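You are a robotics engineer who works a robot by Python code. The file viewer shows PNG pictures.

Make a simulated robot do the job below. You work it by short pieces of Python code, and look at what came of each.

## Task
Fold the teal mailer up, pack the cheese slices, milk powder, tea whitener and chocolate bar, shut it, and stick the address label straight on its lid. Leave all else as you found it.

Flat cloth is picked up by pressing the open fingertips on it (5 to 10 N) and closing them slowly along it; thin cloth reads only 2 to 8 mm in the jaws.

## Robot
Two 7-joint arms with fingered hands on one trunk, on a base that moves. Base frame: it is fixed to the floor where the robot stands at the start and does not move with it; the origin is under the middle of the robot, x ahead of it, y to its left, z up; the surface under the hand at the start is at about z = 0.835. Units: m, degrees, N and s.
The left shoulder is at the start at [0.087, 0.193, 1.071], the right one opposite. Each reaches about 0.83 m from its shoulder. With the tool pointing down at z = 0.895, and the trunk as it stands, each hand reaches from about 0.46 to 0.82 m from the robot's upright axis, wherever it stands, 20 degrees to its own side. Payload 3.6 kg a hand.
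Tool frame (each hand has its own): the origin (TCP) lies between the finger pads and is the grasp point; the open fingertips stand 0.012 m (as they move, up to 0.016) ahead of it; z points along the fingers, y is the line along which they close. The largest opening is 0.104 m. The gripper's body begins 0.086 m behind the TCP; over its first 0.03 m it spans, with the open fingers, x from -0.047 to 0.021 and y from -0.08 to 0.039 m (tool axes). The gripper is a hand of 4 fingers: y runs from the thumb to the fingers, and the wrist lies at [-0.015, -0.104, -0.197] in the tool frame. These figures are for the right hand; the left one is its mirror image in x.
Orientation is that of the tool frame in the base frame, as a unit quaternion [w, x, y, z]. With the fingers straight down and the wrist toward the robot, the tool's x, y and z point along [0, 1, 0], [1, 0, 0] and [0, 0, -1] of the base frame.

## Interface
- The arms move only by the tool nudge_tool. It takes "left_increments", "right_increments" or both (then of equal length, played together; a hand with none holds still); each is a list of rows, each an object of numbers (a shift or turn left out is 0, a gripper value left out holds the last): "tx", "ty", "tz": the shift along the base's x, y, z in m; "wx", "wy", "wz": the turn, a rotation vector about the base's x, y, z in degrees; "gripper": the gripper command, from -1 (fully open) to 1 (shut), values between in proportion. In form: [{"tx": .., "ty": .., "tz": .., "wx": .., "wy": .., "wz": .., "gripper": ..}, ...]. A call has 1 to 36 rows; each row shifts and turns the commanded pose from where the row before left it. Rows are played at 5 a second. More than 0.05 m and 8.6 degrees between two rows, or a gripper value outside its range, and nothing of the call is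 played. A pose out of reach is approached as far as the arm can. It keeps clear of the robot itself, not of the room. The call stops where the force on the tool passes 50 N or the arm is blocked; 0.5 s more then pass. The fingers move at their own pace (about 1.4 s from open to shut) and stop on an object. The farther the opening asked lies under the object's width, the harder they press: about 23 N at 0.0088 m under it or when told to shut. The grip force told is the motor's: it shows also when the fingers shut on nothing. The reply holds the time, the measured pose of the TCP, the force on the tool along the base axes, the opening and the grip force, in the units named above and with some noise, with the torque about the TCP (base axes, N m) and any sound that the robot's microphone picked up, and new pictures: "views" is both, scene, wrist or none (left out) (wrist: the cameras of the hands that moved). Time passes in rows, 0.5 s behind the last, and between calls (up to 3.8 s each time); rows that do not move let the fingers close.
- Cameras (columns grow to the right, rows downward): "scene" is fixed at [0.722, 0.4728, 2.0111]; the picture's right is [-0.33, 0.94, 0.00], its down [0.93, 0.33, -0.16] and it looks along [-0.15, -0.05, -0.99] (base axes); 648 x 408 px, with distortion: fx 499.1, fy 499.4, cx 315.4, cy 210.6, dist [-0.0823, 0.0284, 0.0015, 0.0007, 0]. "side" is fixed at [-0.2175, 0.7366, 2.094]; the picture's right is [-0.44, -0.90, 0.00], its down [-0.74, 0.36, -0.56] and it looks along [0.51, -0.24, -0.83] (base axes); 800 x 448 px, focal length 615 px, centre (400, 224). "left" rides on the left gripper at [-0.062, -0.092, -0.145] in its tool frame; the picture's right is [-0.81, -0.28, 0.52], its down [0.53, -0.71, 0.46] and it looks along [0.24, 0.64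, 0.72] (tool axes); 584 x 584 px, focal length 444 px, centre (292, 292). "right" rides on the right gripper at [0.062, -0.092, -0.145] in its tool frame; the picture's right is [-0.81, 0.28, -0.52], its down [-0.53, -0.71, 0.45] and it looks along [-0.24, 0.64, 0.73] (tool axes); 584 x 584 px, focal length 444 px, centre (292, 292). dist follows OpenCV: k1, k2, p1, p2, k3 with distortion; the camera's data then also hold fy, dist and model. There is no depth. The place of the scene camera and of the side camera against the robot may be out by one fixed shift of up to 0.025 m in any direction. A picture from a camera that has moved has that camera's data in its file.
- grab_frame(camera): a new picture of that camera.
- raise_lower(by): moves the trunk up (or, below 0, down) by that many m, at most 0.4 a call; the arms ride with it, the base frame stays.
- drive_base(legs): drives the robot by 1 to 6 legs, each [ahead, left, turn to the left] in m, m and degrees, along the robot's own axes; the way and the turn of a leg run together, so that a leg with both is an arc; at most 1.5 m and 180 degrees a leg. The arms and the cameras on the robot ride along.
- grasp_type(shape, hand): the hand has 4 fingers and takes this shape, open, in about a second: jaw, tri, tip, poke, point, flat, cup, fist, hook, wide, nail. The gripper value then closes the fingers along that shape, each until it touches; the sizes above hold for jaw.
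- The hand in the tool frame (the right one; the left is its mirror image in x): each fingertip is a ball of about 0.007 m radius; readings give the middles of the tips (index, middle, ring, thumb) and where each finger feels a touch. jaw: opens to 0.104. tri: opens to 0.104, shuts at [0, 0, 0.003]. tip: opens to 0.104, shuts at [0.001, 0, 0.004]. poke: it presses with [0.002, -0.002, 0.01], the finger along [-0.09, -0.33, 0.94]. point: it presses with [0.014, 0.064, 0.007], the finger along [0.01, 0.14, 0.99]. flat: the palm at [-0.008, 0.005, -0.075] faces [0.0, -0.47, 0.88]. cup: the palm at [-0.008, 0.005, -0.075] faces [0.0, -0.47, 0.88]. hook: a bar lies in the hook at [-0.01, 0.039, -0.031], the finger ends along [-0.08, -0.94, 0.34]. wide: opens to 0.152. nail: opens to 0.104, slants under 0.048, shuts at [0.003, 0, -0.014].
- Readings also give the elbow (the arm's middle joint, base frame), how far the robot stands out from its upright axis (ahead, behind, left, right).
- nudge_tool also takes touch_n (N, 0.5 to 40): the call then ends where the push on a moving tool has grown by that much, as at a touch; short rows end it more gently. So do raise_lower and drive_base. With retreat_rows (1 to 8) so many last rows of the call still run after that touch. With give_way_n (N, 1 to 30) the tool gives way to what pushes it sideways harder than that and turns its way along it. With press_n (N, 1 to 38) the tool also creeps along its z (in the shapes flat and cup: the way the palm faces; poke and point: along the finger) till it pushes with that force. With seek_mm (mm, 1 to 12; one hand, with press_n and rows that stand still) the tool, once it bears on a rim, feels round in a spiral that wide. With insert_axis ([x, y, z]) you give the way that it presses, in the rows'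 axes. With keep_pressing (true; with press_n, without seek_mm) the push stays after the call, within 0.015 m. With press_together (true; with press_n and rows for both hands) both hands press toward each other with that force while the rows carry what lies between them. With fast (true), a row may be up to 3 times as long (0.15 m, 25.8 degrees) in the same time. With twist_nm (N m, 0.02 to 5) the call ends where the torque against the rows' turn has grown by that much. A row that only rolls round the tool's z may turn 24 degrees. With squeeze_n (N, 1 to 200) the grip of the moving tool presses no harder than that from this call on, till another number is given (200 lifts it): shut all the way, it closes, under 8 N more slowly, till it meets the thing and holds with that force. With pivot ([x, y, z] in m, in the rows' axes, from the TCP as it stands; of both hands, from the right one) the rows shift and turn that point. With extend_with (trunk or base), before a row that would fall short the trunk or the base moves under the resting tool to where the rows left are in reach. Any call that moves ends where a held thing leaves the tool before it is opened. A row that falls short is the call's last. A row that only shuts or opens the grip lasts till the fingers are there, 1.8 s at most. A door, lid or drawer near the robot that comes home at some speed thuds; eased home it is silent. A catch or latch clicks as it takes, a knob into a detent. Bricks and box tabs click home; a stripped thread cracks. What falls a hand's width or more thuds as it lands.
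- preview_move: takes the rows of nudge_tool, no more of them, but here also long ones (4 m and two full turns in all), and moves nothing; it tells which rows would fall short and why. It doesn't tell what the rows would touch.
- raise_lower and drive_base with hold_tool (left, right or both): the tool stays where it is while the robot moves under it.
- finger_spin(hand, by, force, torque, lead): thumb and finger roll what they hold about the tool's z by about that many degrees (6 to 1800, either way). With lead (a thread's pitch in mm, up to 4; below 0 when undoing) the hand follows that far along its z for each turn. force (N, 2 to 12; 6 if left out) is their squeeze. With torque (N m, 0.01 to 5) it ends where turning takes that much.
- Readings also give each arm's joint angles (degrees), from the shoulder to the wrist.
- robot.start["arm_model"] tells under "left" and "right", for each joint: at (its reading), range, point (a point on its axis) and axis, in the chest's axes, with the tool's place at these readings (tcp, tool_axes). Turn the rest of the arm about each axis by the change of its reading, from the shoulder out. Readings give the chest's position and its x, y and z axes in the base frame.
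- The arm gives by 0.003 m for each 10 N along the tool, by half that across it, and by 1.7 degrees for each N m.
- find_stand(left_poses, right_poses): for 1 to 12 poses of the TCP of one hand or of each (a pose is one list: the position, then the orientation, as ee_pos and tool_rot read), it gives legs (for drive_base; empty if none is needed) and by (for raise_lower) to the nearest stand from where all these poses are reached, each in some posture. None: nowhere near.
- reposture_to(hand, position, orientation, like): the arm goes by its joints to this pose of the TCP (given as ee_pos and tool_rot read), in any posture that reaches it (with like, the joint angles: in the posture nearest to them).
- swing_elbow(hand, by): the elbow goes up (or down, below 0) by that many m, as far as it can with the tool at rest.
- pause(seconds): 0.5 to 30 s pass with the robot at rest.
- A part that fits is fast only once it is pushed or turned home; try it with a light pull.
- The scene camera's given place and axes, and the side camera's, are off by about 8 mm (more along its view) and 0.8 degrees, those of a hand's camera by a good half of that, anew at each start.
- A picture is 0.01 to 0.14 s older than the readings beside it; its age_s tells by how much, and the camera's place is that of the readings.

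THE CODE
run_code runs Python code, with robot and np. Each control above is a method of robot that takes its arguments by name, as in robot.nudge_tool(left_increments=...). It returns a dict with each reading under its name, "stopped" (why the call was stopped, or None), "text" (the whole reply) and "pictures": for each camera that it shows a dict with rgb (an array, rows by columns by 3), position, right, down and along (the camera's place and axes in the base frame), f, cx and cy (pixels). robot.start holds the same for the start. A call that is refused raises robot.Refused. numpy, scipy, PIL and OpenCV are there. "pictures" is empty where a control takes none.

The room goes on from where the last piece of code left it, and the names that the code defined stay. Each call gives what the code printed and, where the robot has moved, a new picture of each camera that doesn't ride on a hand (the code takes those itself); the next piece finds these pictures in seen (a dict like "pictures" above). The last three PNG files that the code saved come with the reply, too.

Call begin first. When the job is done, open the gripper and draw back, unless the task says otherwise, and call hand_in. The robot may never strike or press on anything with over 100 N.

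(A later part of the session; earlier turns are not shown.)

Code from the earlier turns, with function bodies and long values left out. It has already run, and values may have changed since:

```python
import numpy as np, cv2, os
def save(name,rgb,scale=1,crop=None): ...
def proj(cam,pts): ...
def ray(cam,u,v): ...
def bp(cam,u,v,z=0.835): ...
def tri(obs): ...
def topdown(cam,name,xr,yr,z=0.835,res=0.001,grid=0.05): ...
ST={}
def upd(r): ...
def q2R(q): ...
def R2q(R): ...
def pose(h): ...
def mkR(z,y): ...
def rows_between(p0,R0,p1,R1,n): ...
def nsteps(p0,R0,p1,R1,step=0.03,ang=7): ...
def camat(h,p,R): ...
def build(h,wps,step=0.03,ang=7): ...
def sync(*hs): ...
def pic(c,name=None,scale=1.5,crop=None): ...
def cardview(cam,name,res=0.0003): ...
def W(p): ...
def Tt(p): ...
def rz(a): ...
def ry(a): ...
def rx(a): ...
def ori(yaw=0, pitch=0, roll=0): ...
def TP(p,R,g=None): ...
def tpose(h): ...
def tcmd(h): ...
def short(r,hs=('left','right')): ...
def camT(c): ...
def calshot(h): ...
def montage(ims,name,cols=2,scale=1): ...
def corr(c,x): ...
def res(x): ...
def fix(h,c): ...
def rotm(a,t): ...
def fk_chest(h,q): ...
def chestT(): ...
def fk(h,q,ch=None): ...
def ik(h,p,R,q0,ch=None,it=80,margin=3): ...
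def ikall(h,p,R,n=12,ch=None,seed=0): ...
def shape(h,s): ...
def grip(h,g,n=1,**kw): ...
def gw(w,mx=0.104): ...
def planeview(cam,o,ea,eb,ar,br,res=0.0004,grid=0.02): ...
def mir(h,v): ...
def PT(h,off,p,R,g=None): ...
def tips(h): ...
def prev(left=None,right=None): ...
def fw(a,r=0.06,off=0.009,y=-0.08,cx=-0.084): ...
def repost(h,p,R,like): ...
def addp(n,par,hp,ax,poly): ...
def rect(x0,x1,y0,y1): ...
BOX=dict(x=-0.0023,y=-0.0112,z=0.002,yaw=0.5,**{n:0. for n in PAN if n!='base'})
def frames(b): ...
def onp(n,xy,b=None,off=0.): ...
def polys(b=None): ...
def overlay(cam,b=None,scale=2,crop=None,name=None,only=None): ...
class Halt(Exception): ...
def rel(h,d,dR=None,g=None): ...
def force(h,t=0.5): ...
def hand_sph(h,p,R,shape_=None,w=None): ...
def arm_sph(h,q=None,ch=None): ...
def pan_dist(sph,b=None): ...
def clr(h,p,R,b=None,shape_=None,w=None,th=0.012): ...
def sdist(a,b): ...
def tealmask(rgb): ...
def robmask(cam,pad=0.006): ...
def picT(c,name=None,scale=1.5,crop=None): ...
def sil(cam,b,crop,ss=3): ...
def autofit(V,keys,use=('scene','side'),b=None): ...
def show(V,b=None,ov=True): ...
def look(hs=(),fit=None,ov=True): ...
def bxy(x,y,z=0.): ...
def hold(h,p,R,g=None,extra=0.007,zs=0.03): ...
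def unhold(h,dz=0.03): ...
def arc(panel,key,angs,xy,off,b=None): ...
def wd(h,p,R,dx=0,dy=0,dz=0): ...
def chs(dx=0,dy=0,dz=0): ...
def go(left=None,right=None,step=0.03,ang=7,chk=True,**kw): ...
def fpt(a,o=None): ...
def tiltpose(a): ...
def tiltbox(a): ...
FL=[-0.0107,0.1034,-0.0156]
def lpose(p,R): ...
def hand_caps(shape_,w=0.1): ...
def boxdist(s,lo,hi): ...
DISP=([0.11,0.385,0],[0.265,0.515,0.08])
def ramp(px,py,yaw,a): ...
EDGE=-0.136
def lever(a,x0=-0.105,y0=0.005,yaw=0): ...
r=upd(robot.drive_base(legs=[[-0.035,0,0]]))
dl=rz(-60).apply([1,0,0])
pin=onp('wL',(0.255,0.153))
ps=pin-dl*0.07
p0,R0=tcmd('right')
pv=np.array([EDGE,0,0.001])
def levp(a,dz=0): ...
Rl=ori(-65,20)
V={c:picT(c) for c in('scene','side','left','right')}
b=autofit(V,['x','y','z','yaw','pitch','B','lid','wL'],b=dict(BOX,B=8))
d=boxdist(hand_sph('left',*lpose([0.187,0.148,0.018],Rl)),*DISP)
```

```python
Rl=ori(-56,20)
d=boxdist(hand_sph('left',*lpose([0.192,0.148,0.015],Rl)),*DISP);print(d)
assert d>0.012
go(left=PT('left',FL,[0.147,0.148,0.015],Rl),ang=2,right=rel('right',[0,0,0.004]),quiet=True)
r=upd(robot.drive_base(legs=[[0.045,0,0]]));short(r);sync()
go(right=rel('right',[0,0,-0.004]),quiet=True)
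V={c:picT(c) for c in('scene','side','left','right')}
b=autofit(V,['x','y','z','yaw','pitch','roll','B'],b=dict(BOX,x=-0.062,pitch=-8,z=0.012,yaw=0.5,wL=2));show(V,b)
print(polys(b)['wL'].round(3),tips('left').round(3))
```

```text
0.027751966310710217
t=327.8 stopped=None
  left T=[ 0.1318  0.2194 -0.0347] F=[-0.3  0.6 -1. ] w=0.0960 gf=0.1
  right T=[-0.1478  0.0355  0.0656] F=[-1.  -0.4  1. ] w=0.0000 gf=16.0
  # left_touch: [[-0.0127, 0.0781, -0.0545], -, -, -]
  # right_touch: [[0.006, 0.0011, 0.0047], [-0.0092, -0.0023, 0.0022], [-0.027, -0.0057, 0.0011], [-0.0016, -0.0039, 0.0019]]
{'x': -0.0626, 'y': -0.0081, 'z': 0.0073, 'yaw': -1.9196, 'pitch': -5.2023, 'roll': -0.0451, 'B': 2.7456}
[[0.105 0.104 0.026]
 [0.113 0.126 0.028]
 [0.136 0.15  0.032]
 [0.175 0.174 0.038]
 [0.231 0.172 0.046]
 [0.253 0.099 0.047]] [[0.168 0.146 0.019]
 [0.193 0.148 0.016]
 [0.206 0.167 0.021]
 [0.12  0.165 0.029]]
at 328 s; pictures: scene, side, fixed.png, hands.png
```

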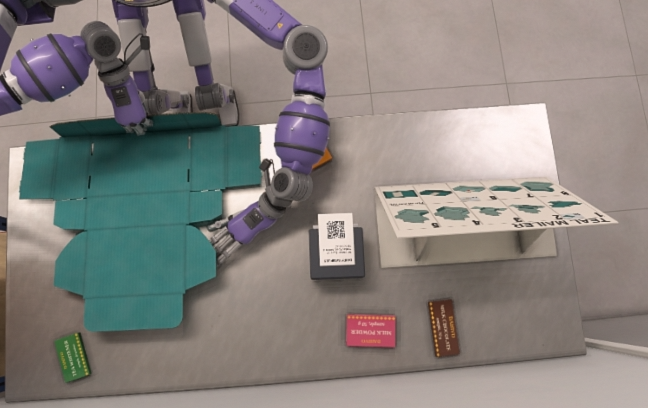

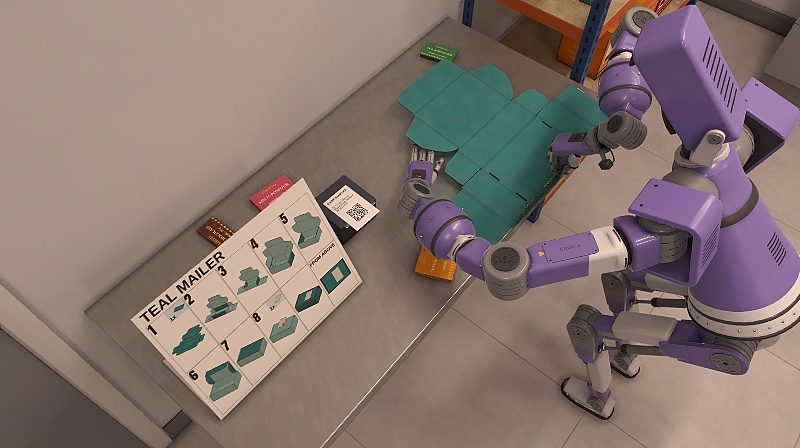

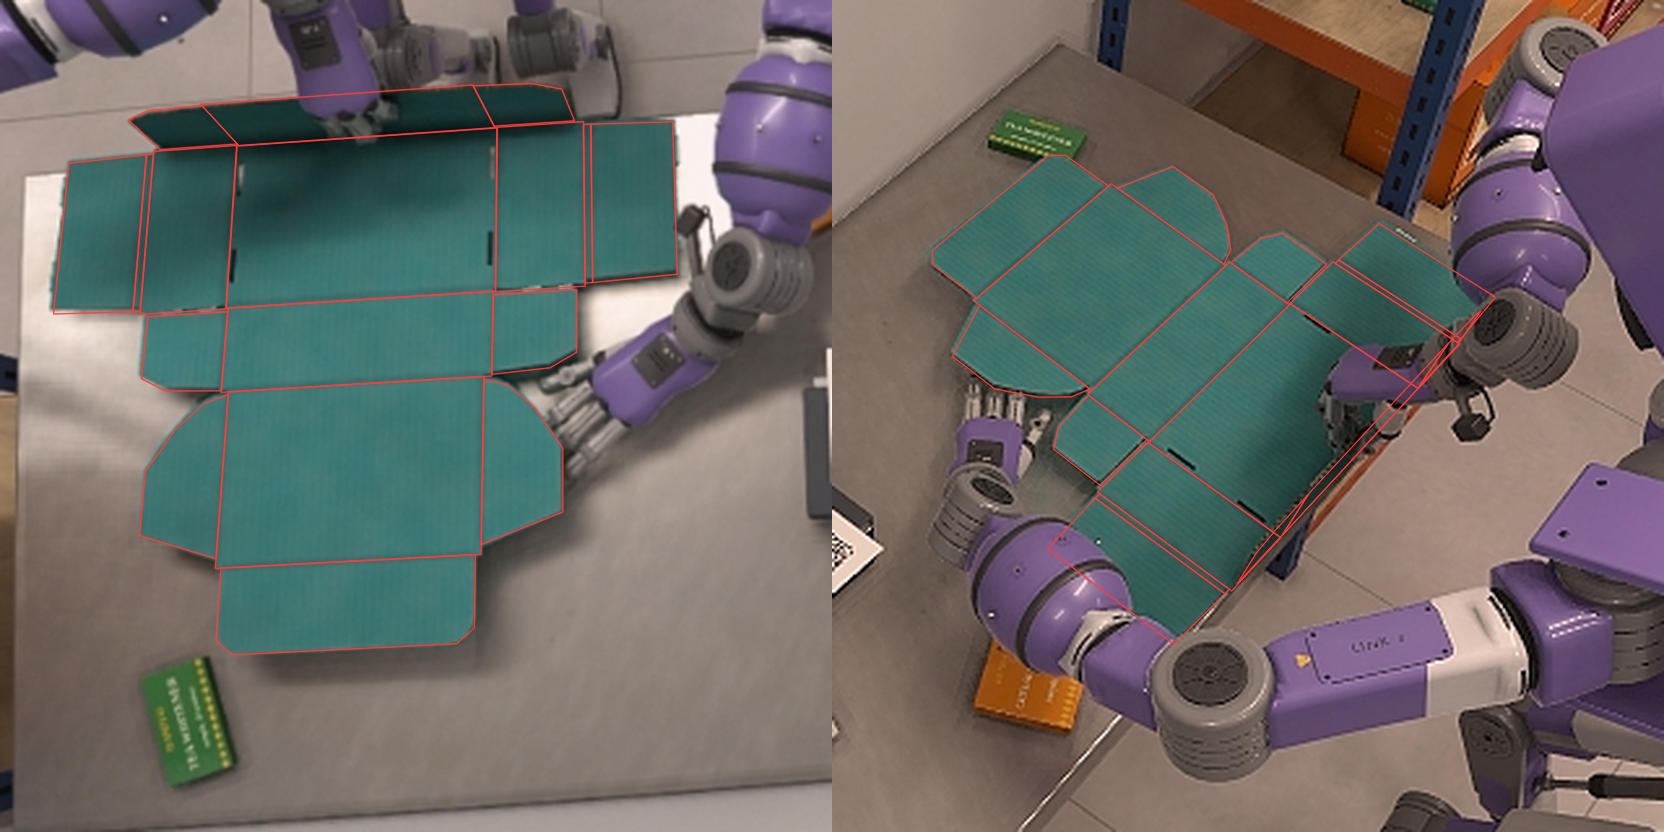

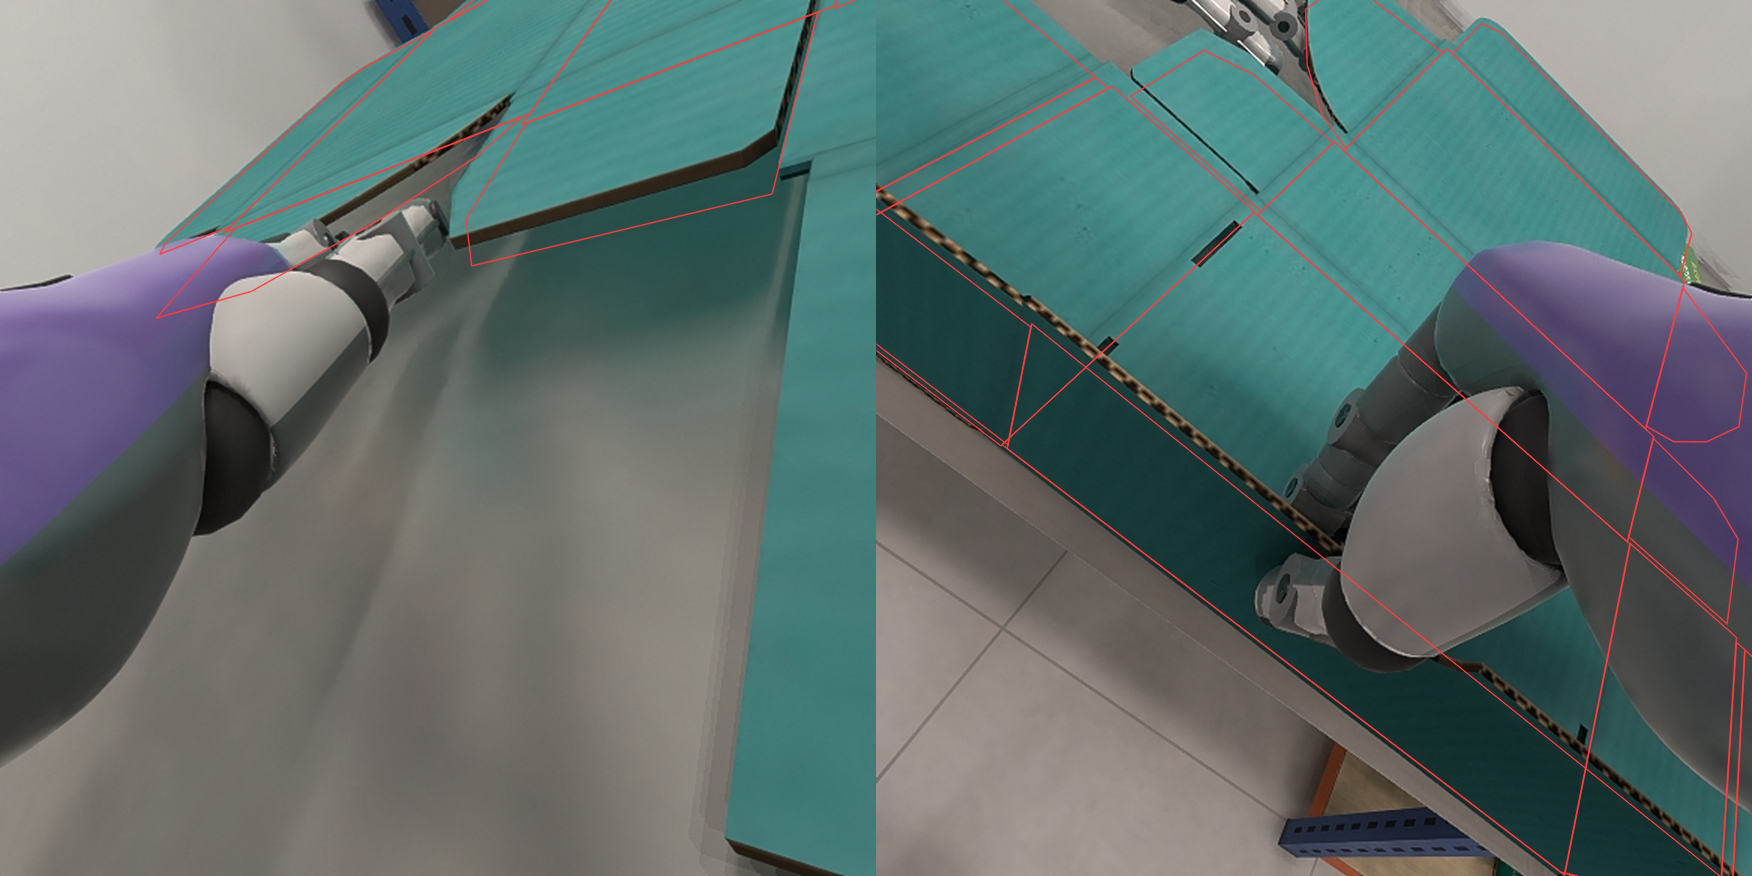

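```python
BOX.update(x=b['x'],y=b['y'],yaw=b['yaw'])
r=grip('right',gw(0.04),4,squeeze_n=200);short(r)
go(right=rel('right',[0,0,0.06]),step=0.015,quiet=True)
go(right=TP(bxy(0.0,0.01,0.12),ori(65,0),-1),still=2)
go(right=TP(bxy(0.005,0.01,0.04),ori(65,0)),step=0.015,quiet=True)
go(right=TP(bxy(0.005,0.01,0.003),ori(65,0)),step=0.004,still=3)
V={c:picT(c) for c in('scene','side','left','right')}
b=autofit(V,['x','y','yaw','B','lid','wL'],b=dict(BOX,B=10,wL=5));show(V,b);BOX.update(b)
print(polys(b)['wL'].round(3),tips('left').round(3),force('left'))
```

```text
t=331.0 stopped=None
  left T=[ 0.1322  0.2193 -0.0349] F=[ 0.1 -0.1 -0.7] w=0.0001 gf=0.1
  right T=[-0.145   0.0344  0.0611] F=[ 0.1 -0.   0.1] w=0.0389 gf=0.0
  # left_touch: [[-0.0123, 0.0791, -0.0439], -, -, -]
t=334.8 stopped=None
  right T=[-0.0612  0.0004  0.121 ] F=[ 0.2 -0.2  0.1] w=0.0948 gf=0.1
  # left_touch: [-, [0.0091, 0.0914, -0.0449], -, -]
  !! right off by [ 0.0026 -0.0017  0.0005], 0.3 deg
  !! right off by [ 0.0025 -0.0013  0.009 ], 1.9 deg
t=340.8 stopped=None
  right T=[-0.0548  0.0004  0.012 ] F=[-0.3 -3.4 17.6] w=0.0934 gf=0.1
  # left_touch: [-, [0.0078, 0.093, -0.0434], -, -]
  # right_touch: [-, [-0.008, 0.062, 0.0108], -, [0.0022, -0.062, 0.0073]]
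{'x': -0.06, 'y': -0.0118, 'yaw': -3.4923, 'B': 6.8152, 'lid': 1.8387, 'wL': 15.4462}
[[0.111 0.096 0.012]
 [0.119 0.117 0.019]
 [0.142 0.14  0.029]
 [0.18  0.161 0.041]
 [0.236 0.158 0.05 ]
 [0.258 0.087 0.034]] [[0.168 0.146 0.017]
 [0.193 0.147 0.022]
 [0.205 0.167 0.022]
 [0.119 0.165 0.029]] [-1.31776176  0.58138106 -1.15      ]
at 345 s; pictures: scene, side, fixed.png, hands.png
```

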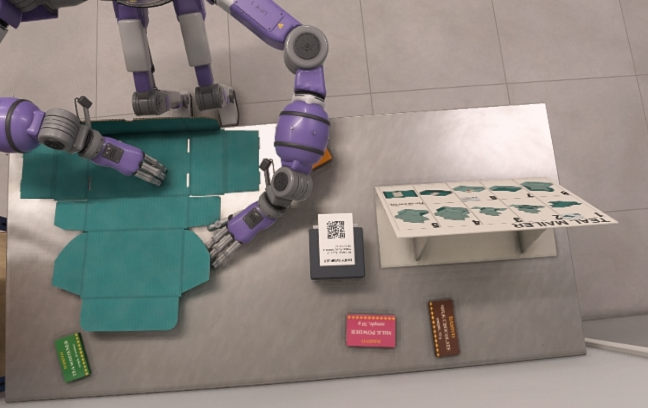

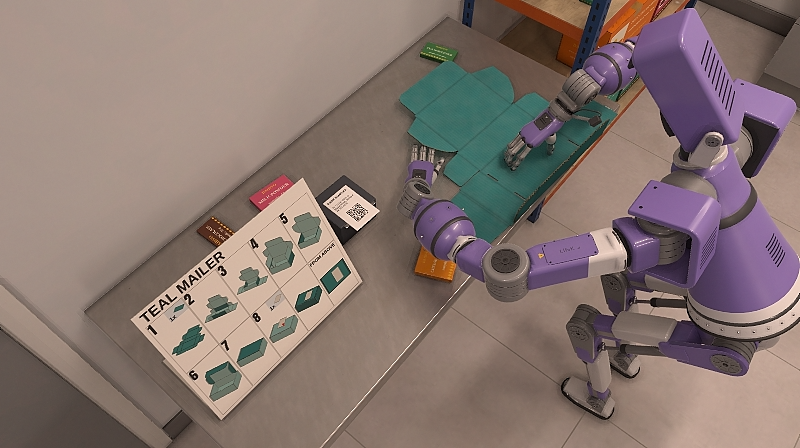

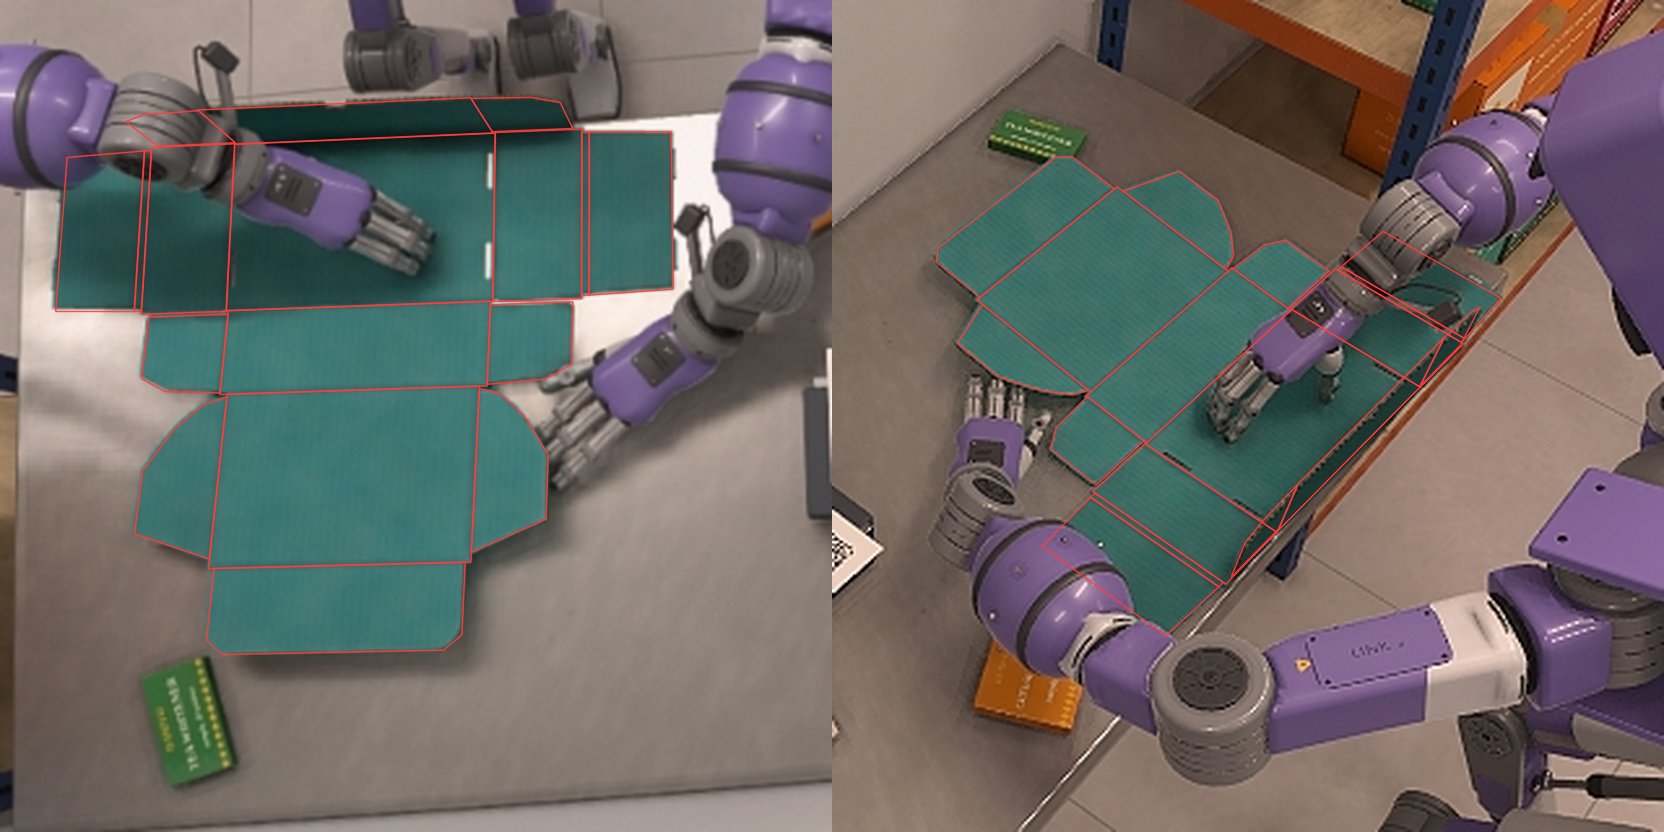

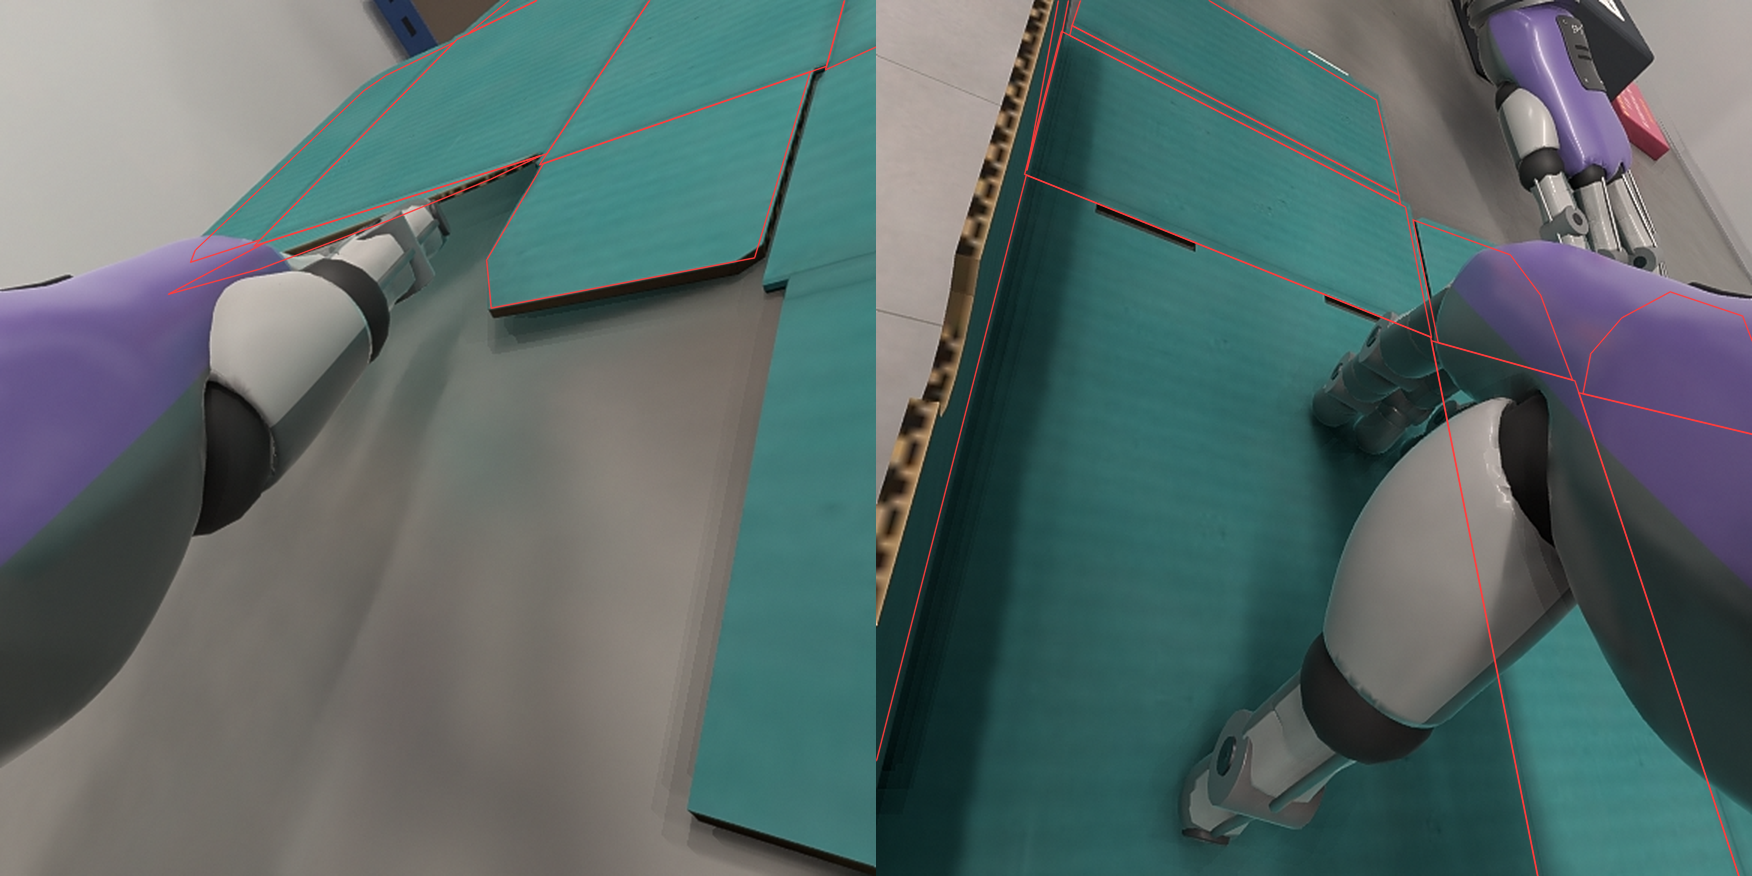

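```python
def lidpath(a,yb_=0.135,xb=0.265,off=-0.014,lid=4):
    bb=dict(BOX,B=a,lid=lid,wL=15);return onp('wL',(xb,yb_),bb,off),bb
plan=[]
for a,yb_,hy,pt in((10,0.152,-58,20),(18,0.143,-62,20),(28,0.135,-68,18),(40,0.13,-75,16),(55,0.13,-82,15),(70,0.13,-85,15),(85,0.13,-88,15),(95,0.13,-88,15)):
    p,bb=lidpath(a,yb_);R=ori(hy,pt);P_,_=lpose(p,R);s=hand_sph('left',P_,R)
    plan.append((a,p,R))
    print(a,p.round(3),clr('left',P_,R,bb),wd('left',P_,R),round(boxdist(s,*DISP),3),'R:',clr('right',*tpose('right'),bb,th=0.02))
prev(left=[PT('left',FL,p,R) for a,p,R in plan])
```

```text
10 [0.211 0.126 0.036] {'wL': -9} (0.539, array([0.08, 0.35, 0.14])) 0.038 R: {'base': -2, 'table': 0}
18 [0.205 0.118 0.059] {'wL': -9} (0.545, array([0.09, 0.35, 0.16])) 0.051 R: {'base': -2, 'table': 0}
28 [0.193 0.111 0.087] {'wL': -8} (0.555, array([0.1 , 0.35, 0.2 ])) 0.079 R: {'base': -2, 'table': 0}
40 [0.172 0.108 0.118] {'lid': 9, 'wL': -9} (0.564, array([0.11, 0.35, 0.23])) 0.108 R: {'base': -2, 'table': 0}
55 [0.137 0.11  0.151] {'lid': 10, 'wL': -5} (0.563, array([0.11, 0.36, 0.27])) 0.134 R: {'base': -2, 'table': 0}
70 [0.095 0.112 0.174] {'lid': 10, 'wL': -2} (0.539, array([0.08, 0.36, 0.3 ])) 0.152 R: {'base': -2, 'table': 0}
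85 [0.049 0.115 0.185] {'lid': 11, 'wL': -9} (0.51, array([0.04, 0.36, 0.31])) 0.167 R: {'base': -2, 'B': 20, 'table': 0}
95 [0.017 0.117 0.186] {'lid': 11, 'wL': -9} (0.481, array([0.01, 0.36, 0.31])) 0.178 R: {'base': -2, 'B': 13, 'lid': 14, 'table': 0}
every row is in reach
at 348 s; pictures: scene, side
```

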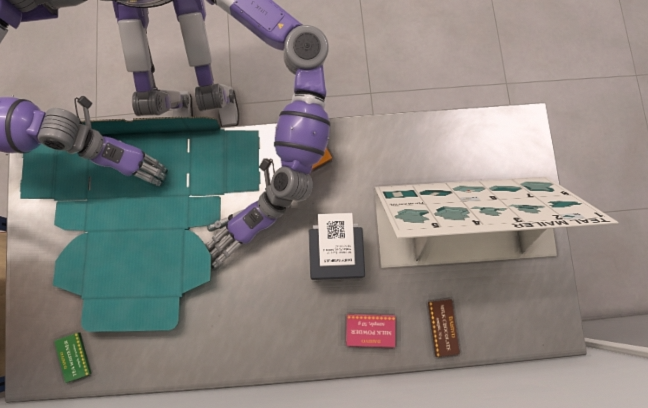

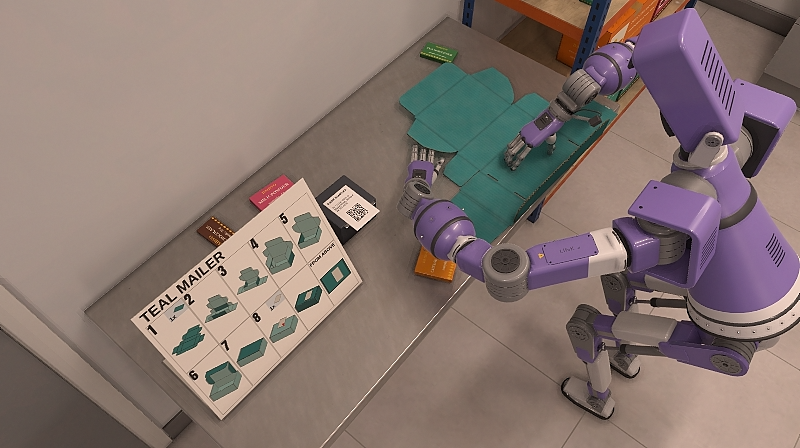

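```python
go(left=[PT('left',FL,p,R) for a,p,R in plan[:4]],step=0.007,ang=3,still=3)
V={c:picT(c) for c in('scene','side','left','right')}
b=autofit(V,['x','y','yaw','B','lid','wL'],b=dict(BOX,B=40,wL=20));show(V,b);BOX.update(b)
```

```text
!! left off by [-0.0011  0.0022 -0.0026], 0.5 deg
t=355.4 stopped=None
  left T=[0.1362 0.1988 0.0717] F=[-0.8  3.8 -5.2] w=0.0962 gf=0.0
  # left_touch: [[-0.0146, 0.0993, -0.0302], -, -, [-0.0388, 0.0616, -0.0463]]
  # right_touch: [-, [-0.0094, 0.0631, 0.0119], -, [0.0035, -0.0629, 0.008]]
{'x': -0.0595, 'y': -0.0105, 'yaw': -5.6023, 'B': 41.0503, 'lid': 5.8919, 'wL': 46.1116}
at 358 s; pictures: scene, side, fixed.png, hands.png
```

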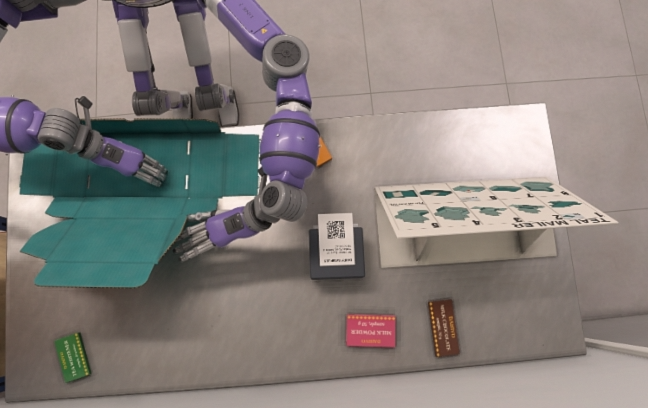

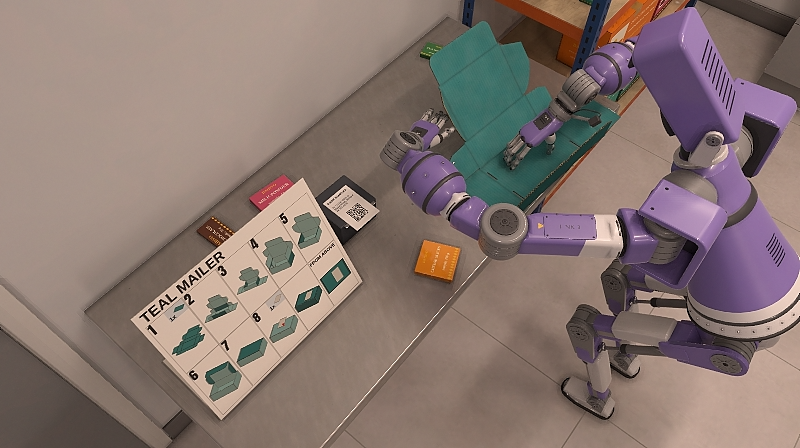

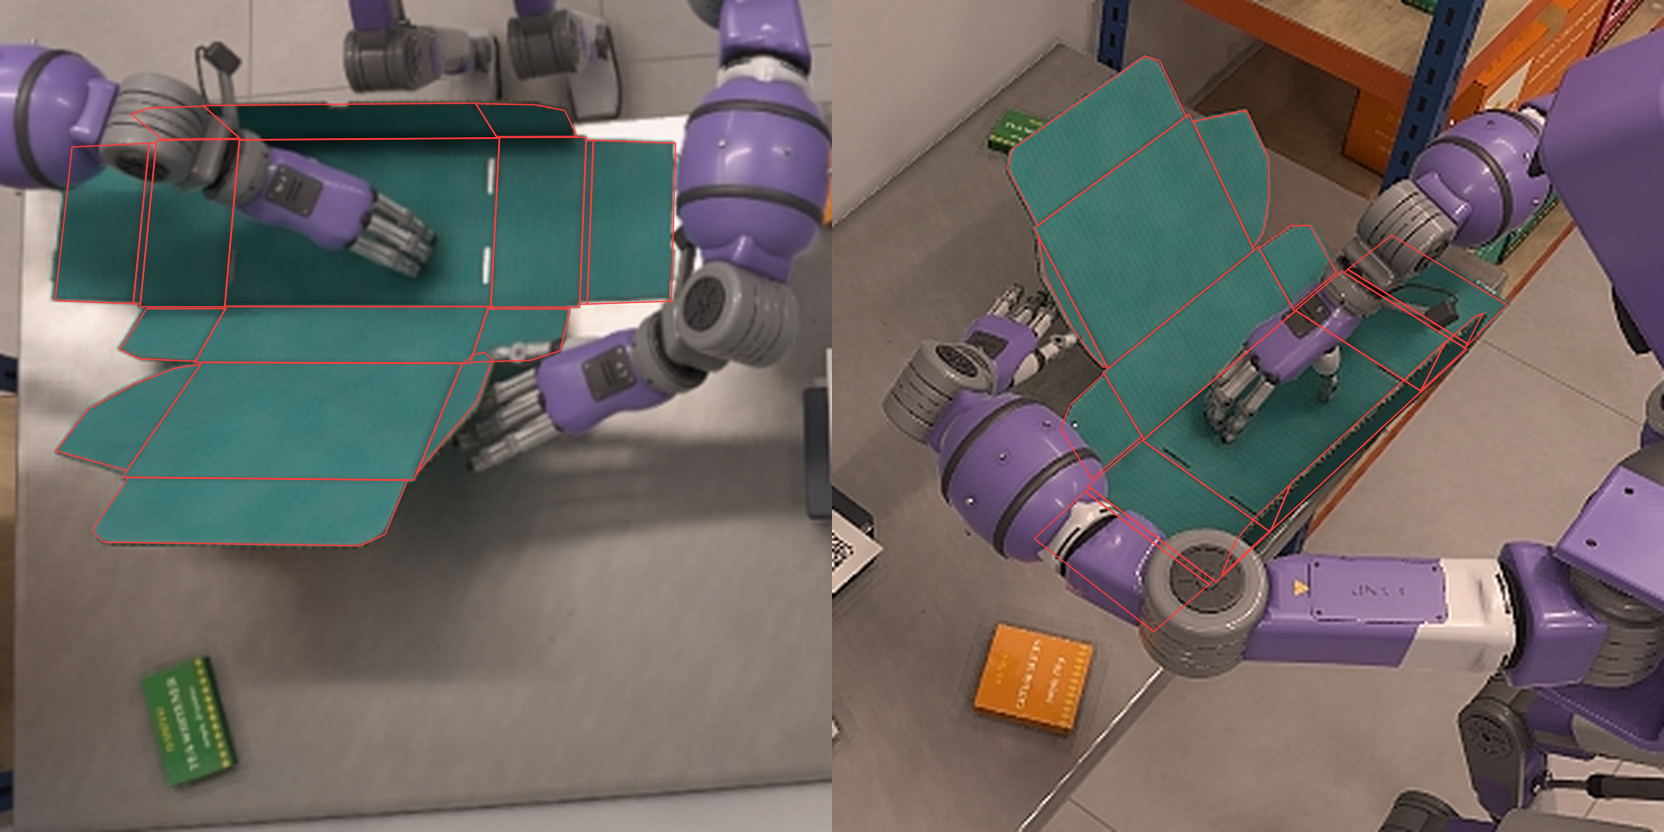

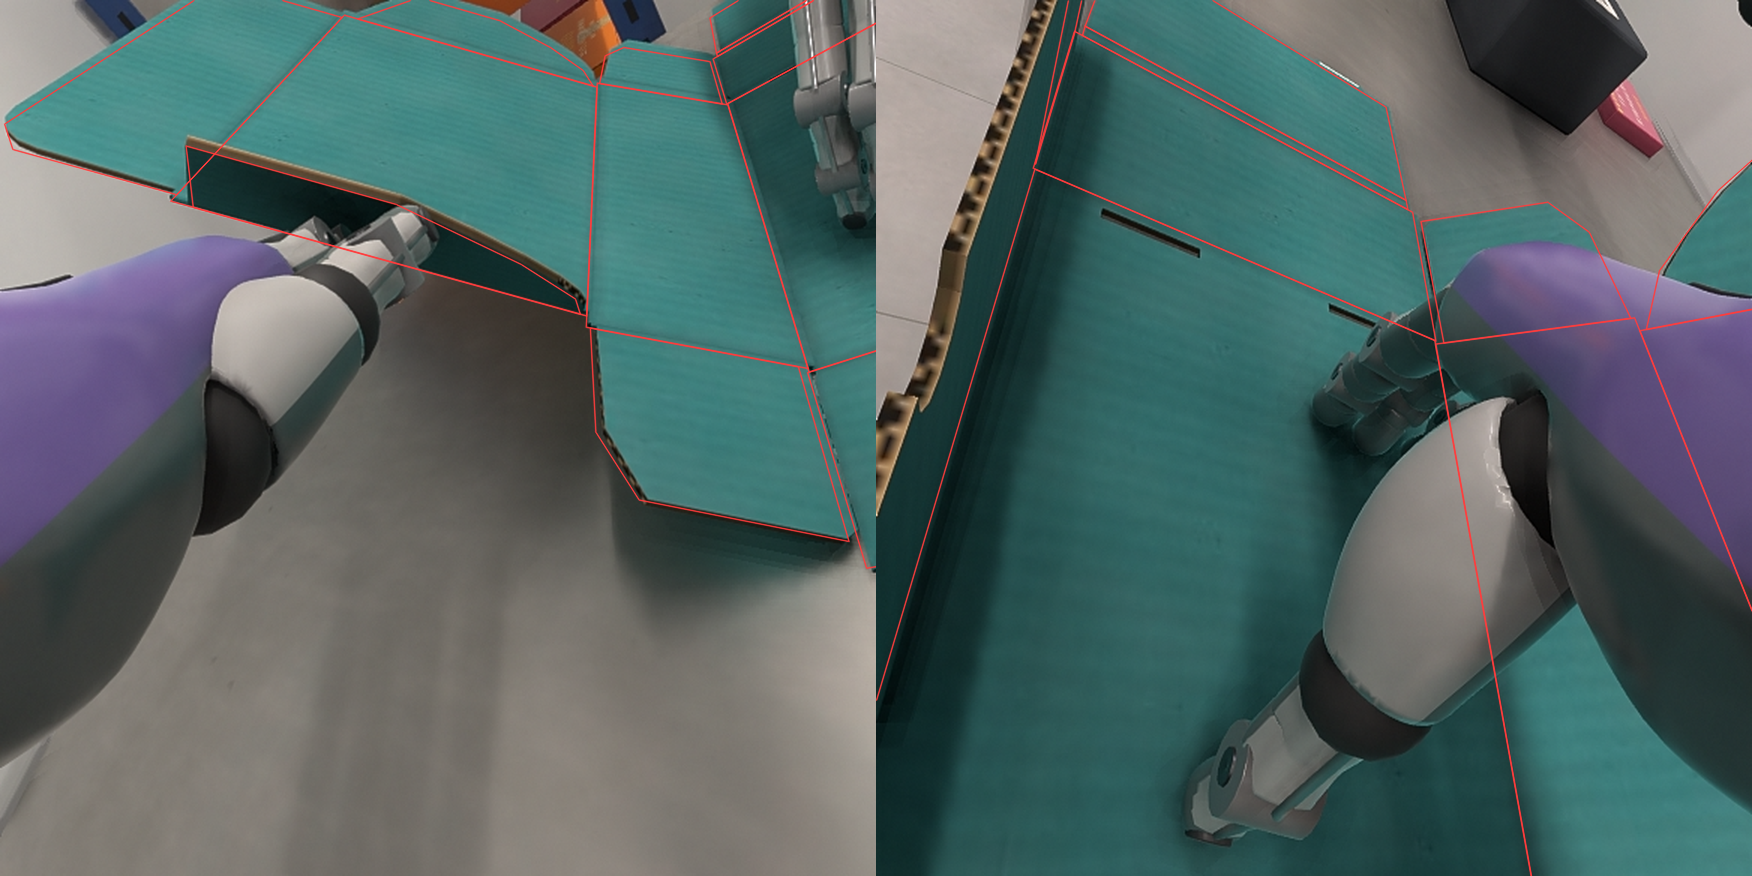

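```python
p,R=tcmd('left');tip=p+R.apply(mir('left',FL));print(tip)
go(left=[PT('left',FL,[0.19,0.125,0.085],R),PT('left',FL,[0.195,0.15,0.06],ori(-65,14)),PT('left',FL,[0.185,0.21,0.06],ori(-55,10)),PT('left',FL,[0.16,0.25,0.13],ori(-55,10))],step=0.012)
V={c:picT(c) for c in('scene','side','left','right')}
b=autofit(V,['x','y','yaw','B','lid','wL'],b=dict(BOX,B=23,lid=0,wL=25));show(V,b);BOX.update(b)
IDX=[0.006,0.058,0.003]
def shake(el,dn=20,yaw=0):
    return rz(yaw)*ry(-el)*rx(dn)*mkR([0,-1,0],[1,0,0])
print(shake(-30).as_matrix().T.round(2))
q=ST['left_joint angles'];print(q)
for a,el in((22,-35),(45,-25),(70,-10),(95,0),(122,5)):
    bb=dict(BOX,B=a,lid=4);p=onp('lid',(0.25,0.122),bb,-0.009);R=shake(el,20,BOX['yaw']);P_=p-R.apply(mir('left',IDX))
    q,e=ik('left',P_,R,q);s=hand_sph('left',P_,R,'jaw',0.104)
    print(a,p.round(3),clr('left',P_,R,bb,'jaw',0.104),wd('left',P_,R),round(boxdist(s,*DISP),3),q.round(),round(e,4),fk('left',q)[2][3].round(2))
```

```text
[0.17217221 0.10752437 0.11777482]
t=364.7 stopped=None
  left T=[0.0937 0.3257 0.0957] F=[0.4 0.4 0.2] w=0.0962 gf=0.0
  # right_touch: [-, [-0.0093, 0.062, 0.0118], -, [0.0037, -0.0612, 0.0077]]
{'x': -0.0601, 'y': -0.0124, 'yaw': -5.7872, 'B': 18.5029, 'lid': -0.3424, 'wL': 32.005}
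[[-0.47  0.34 -0.81]
 [ 0.87  0.   -0.5 ]
 [-0.17 -0.94 -0.3 ]]
[126.9, 63.3, -84.9, 69.6, 125.3, -66.7, -54.0]
22 [0.19  0.085 0.063] {'lid': 2, 'wL': 2} (0.543, array([0.11, 0.29, 0.2 ])) 0.114 [ 99.  34. -44.  63. 102. -73.  54.] 0.0 [-0.17  0.34  0.13]
45 [0.154 0.088 0.119] {'lid': 2, 'wL': 2} (0.487, array([0.05, 0.3 , 0.23])) 0.149 [ 92.  41. -35.  84.  98. -69.  60.] 0.0 [-0.21  0.38  0.12]
70 [0.093 0.095 0.16 ] {'lid': 2, 'wL': 2} (0.407, array([-0.04,  0.3 ,  0.24])) 0.185 [ 77.  49. -21. 106.  95. -61.  60.] 0.0 [-0.26  0.41  0.09]
95 [0.021 0.102 0.171] {'lid': 2, 'wL': 2} (0.331, array([-0.12,  0.31,  0.22])) 0.219 [ 55.  53.  -3. 125.  94. -55.  57.] 0.0001 [-0.33  0.43  0.06]
122 [-0.053  0.11   0.147] {'lid': 1, 'wL': -6} (0.269, array([-0.2 ,  0.32,  0.18])) 0.249 [ 28.  48.  18. 138.  95. -54.  48.] 0.0 [-0.42  0.42  0.02]
at 367 s; pictures: scene, side, fixed.png, hands.png
```

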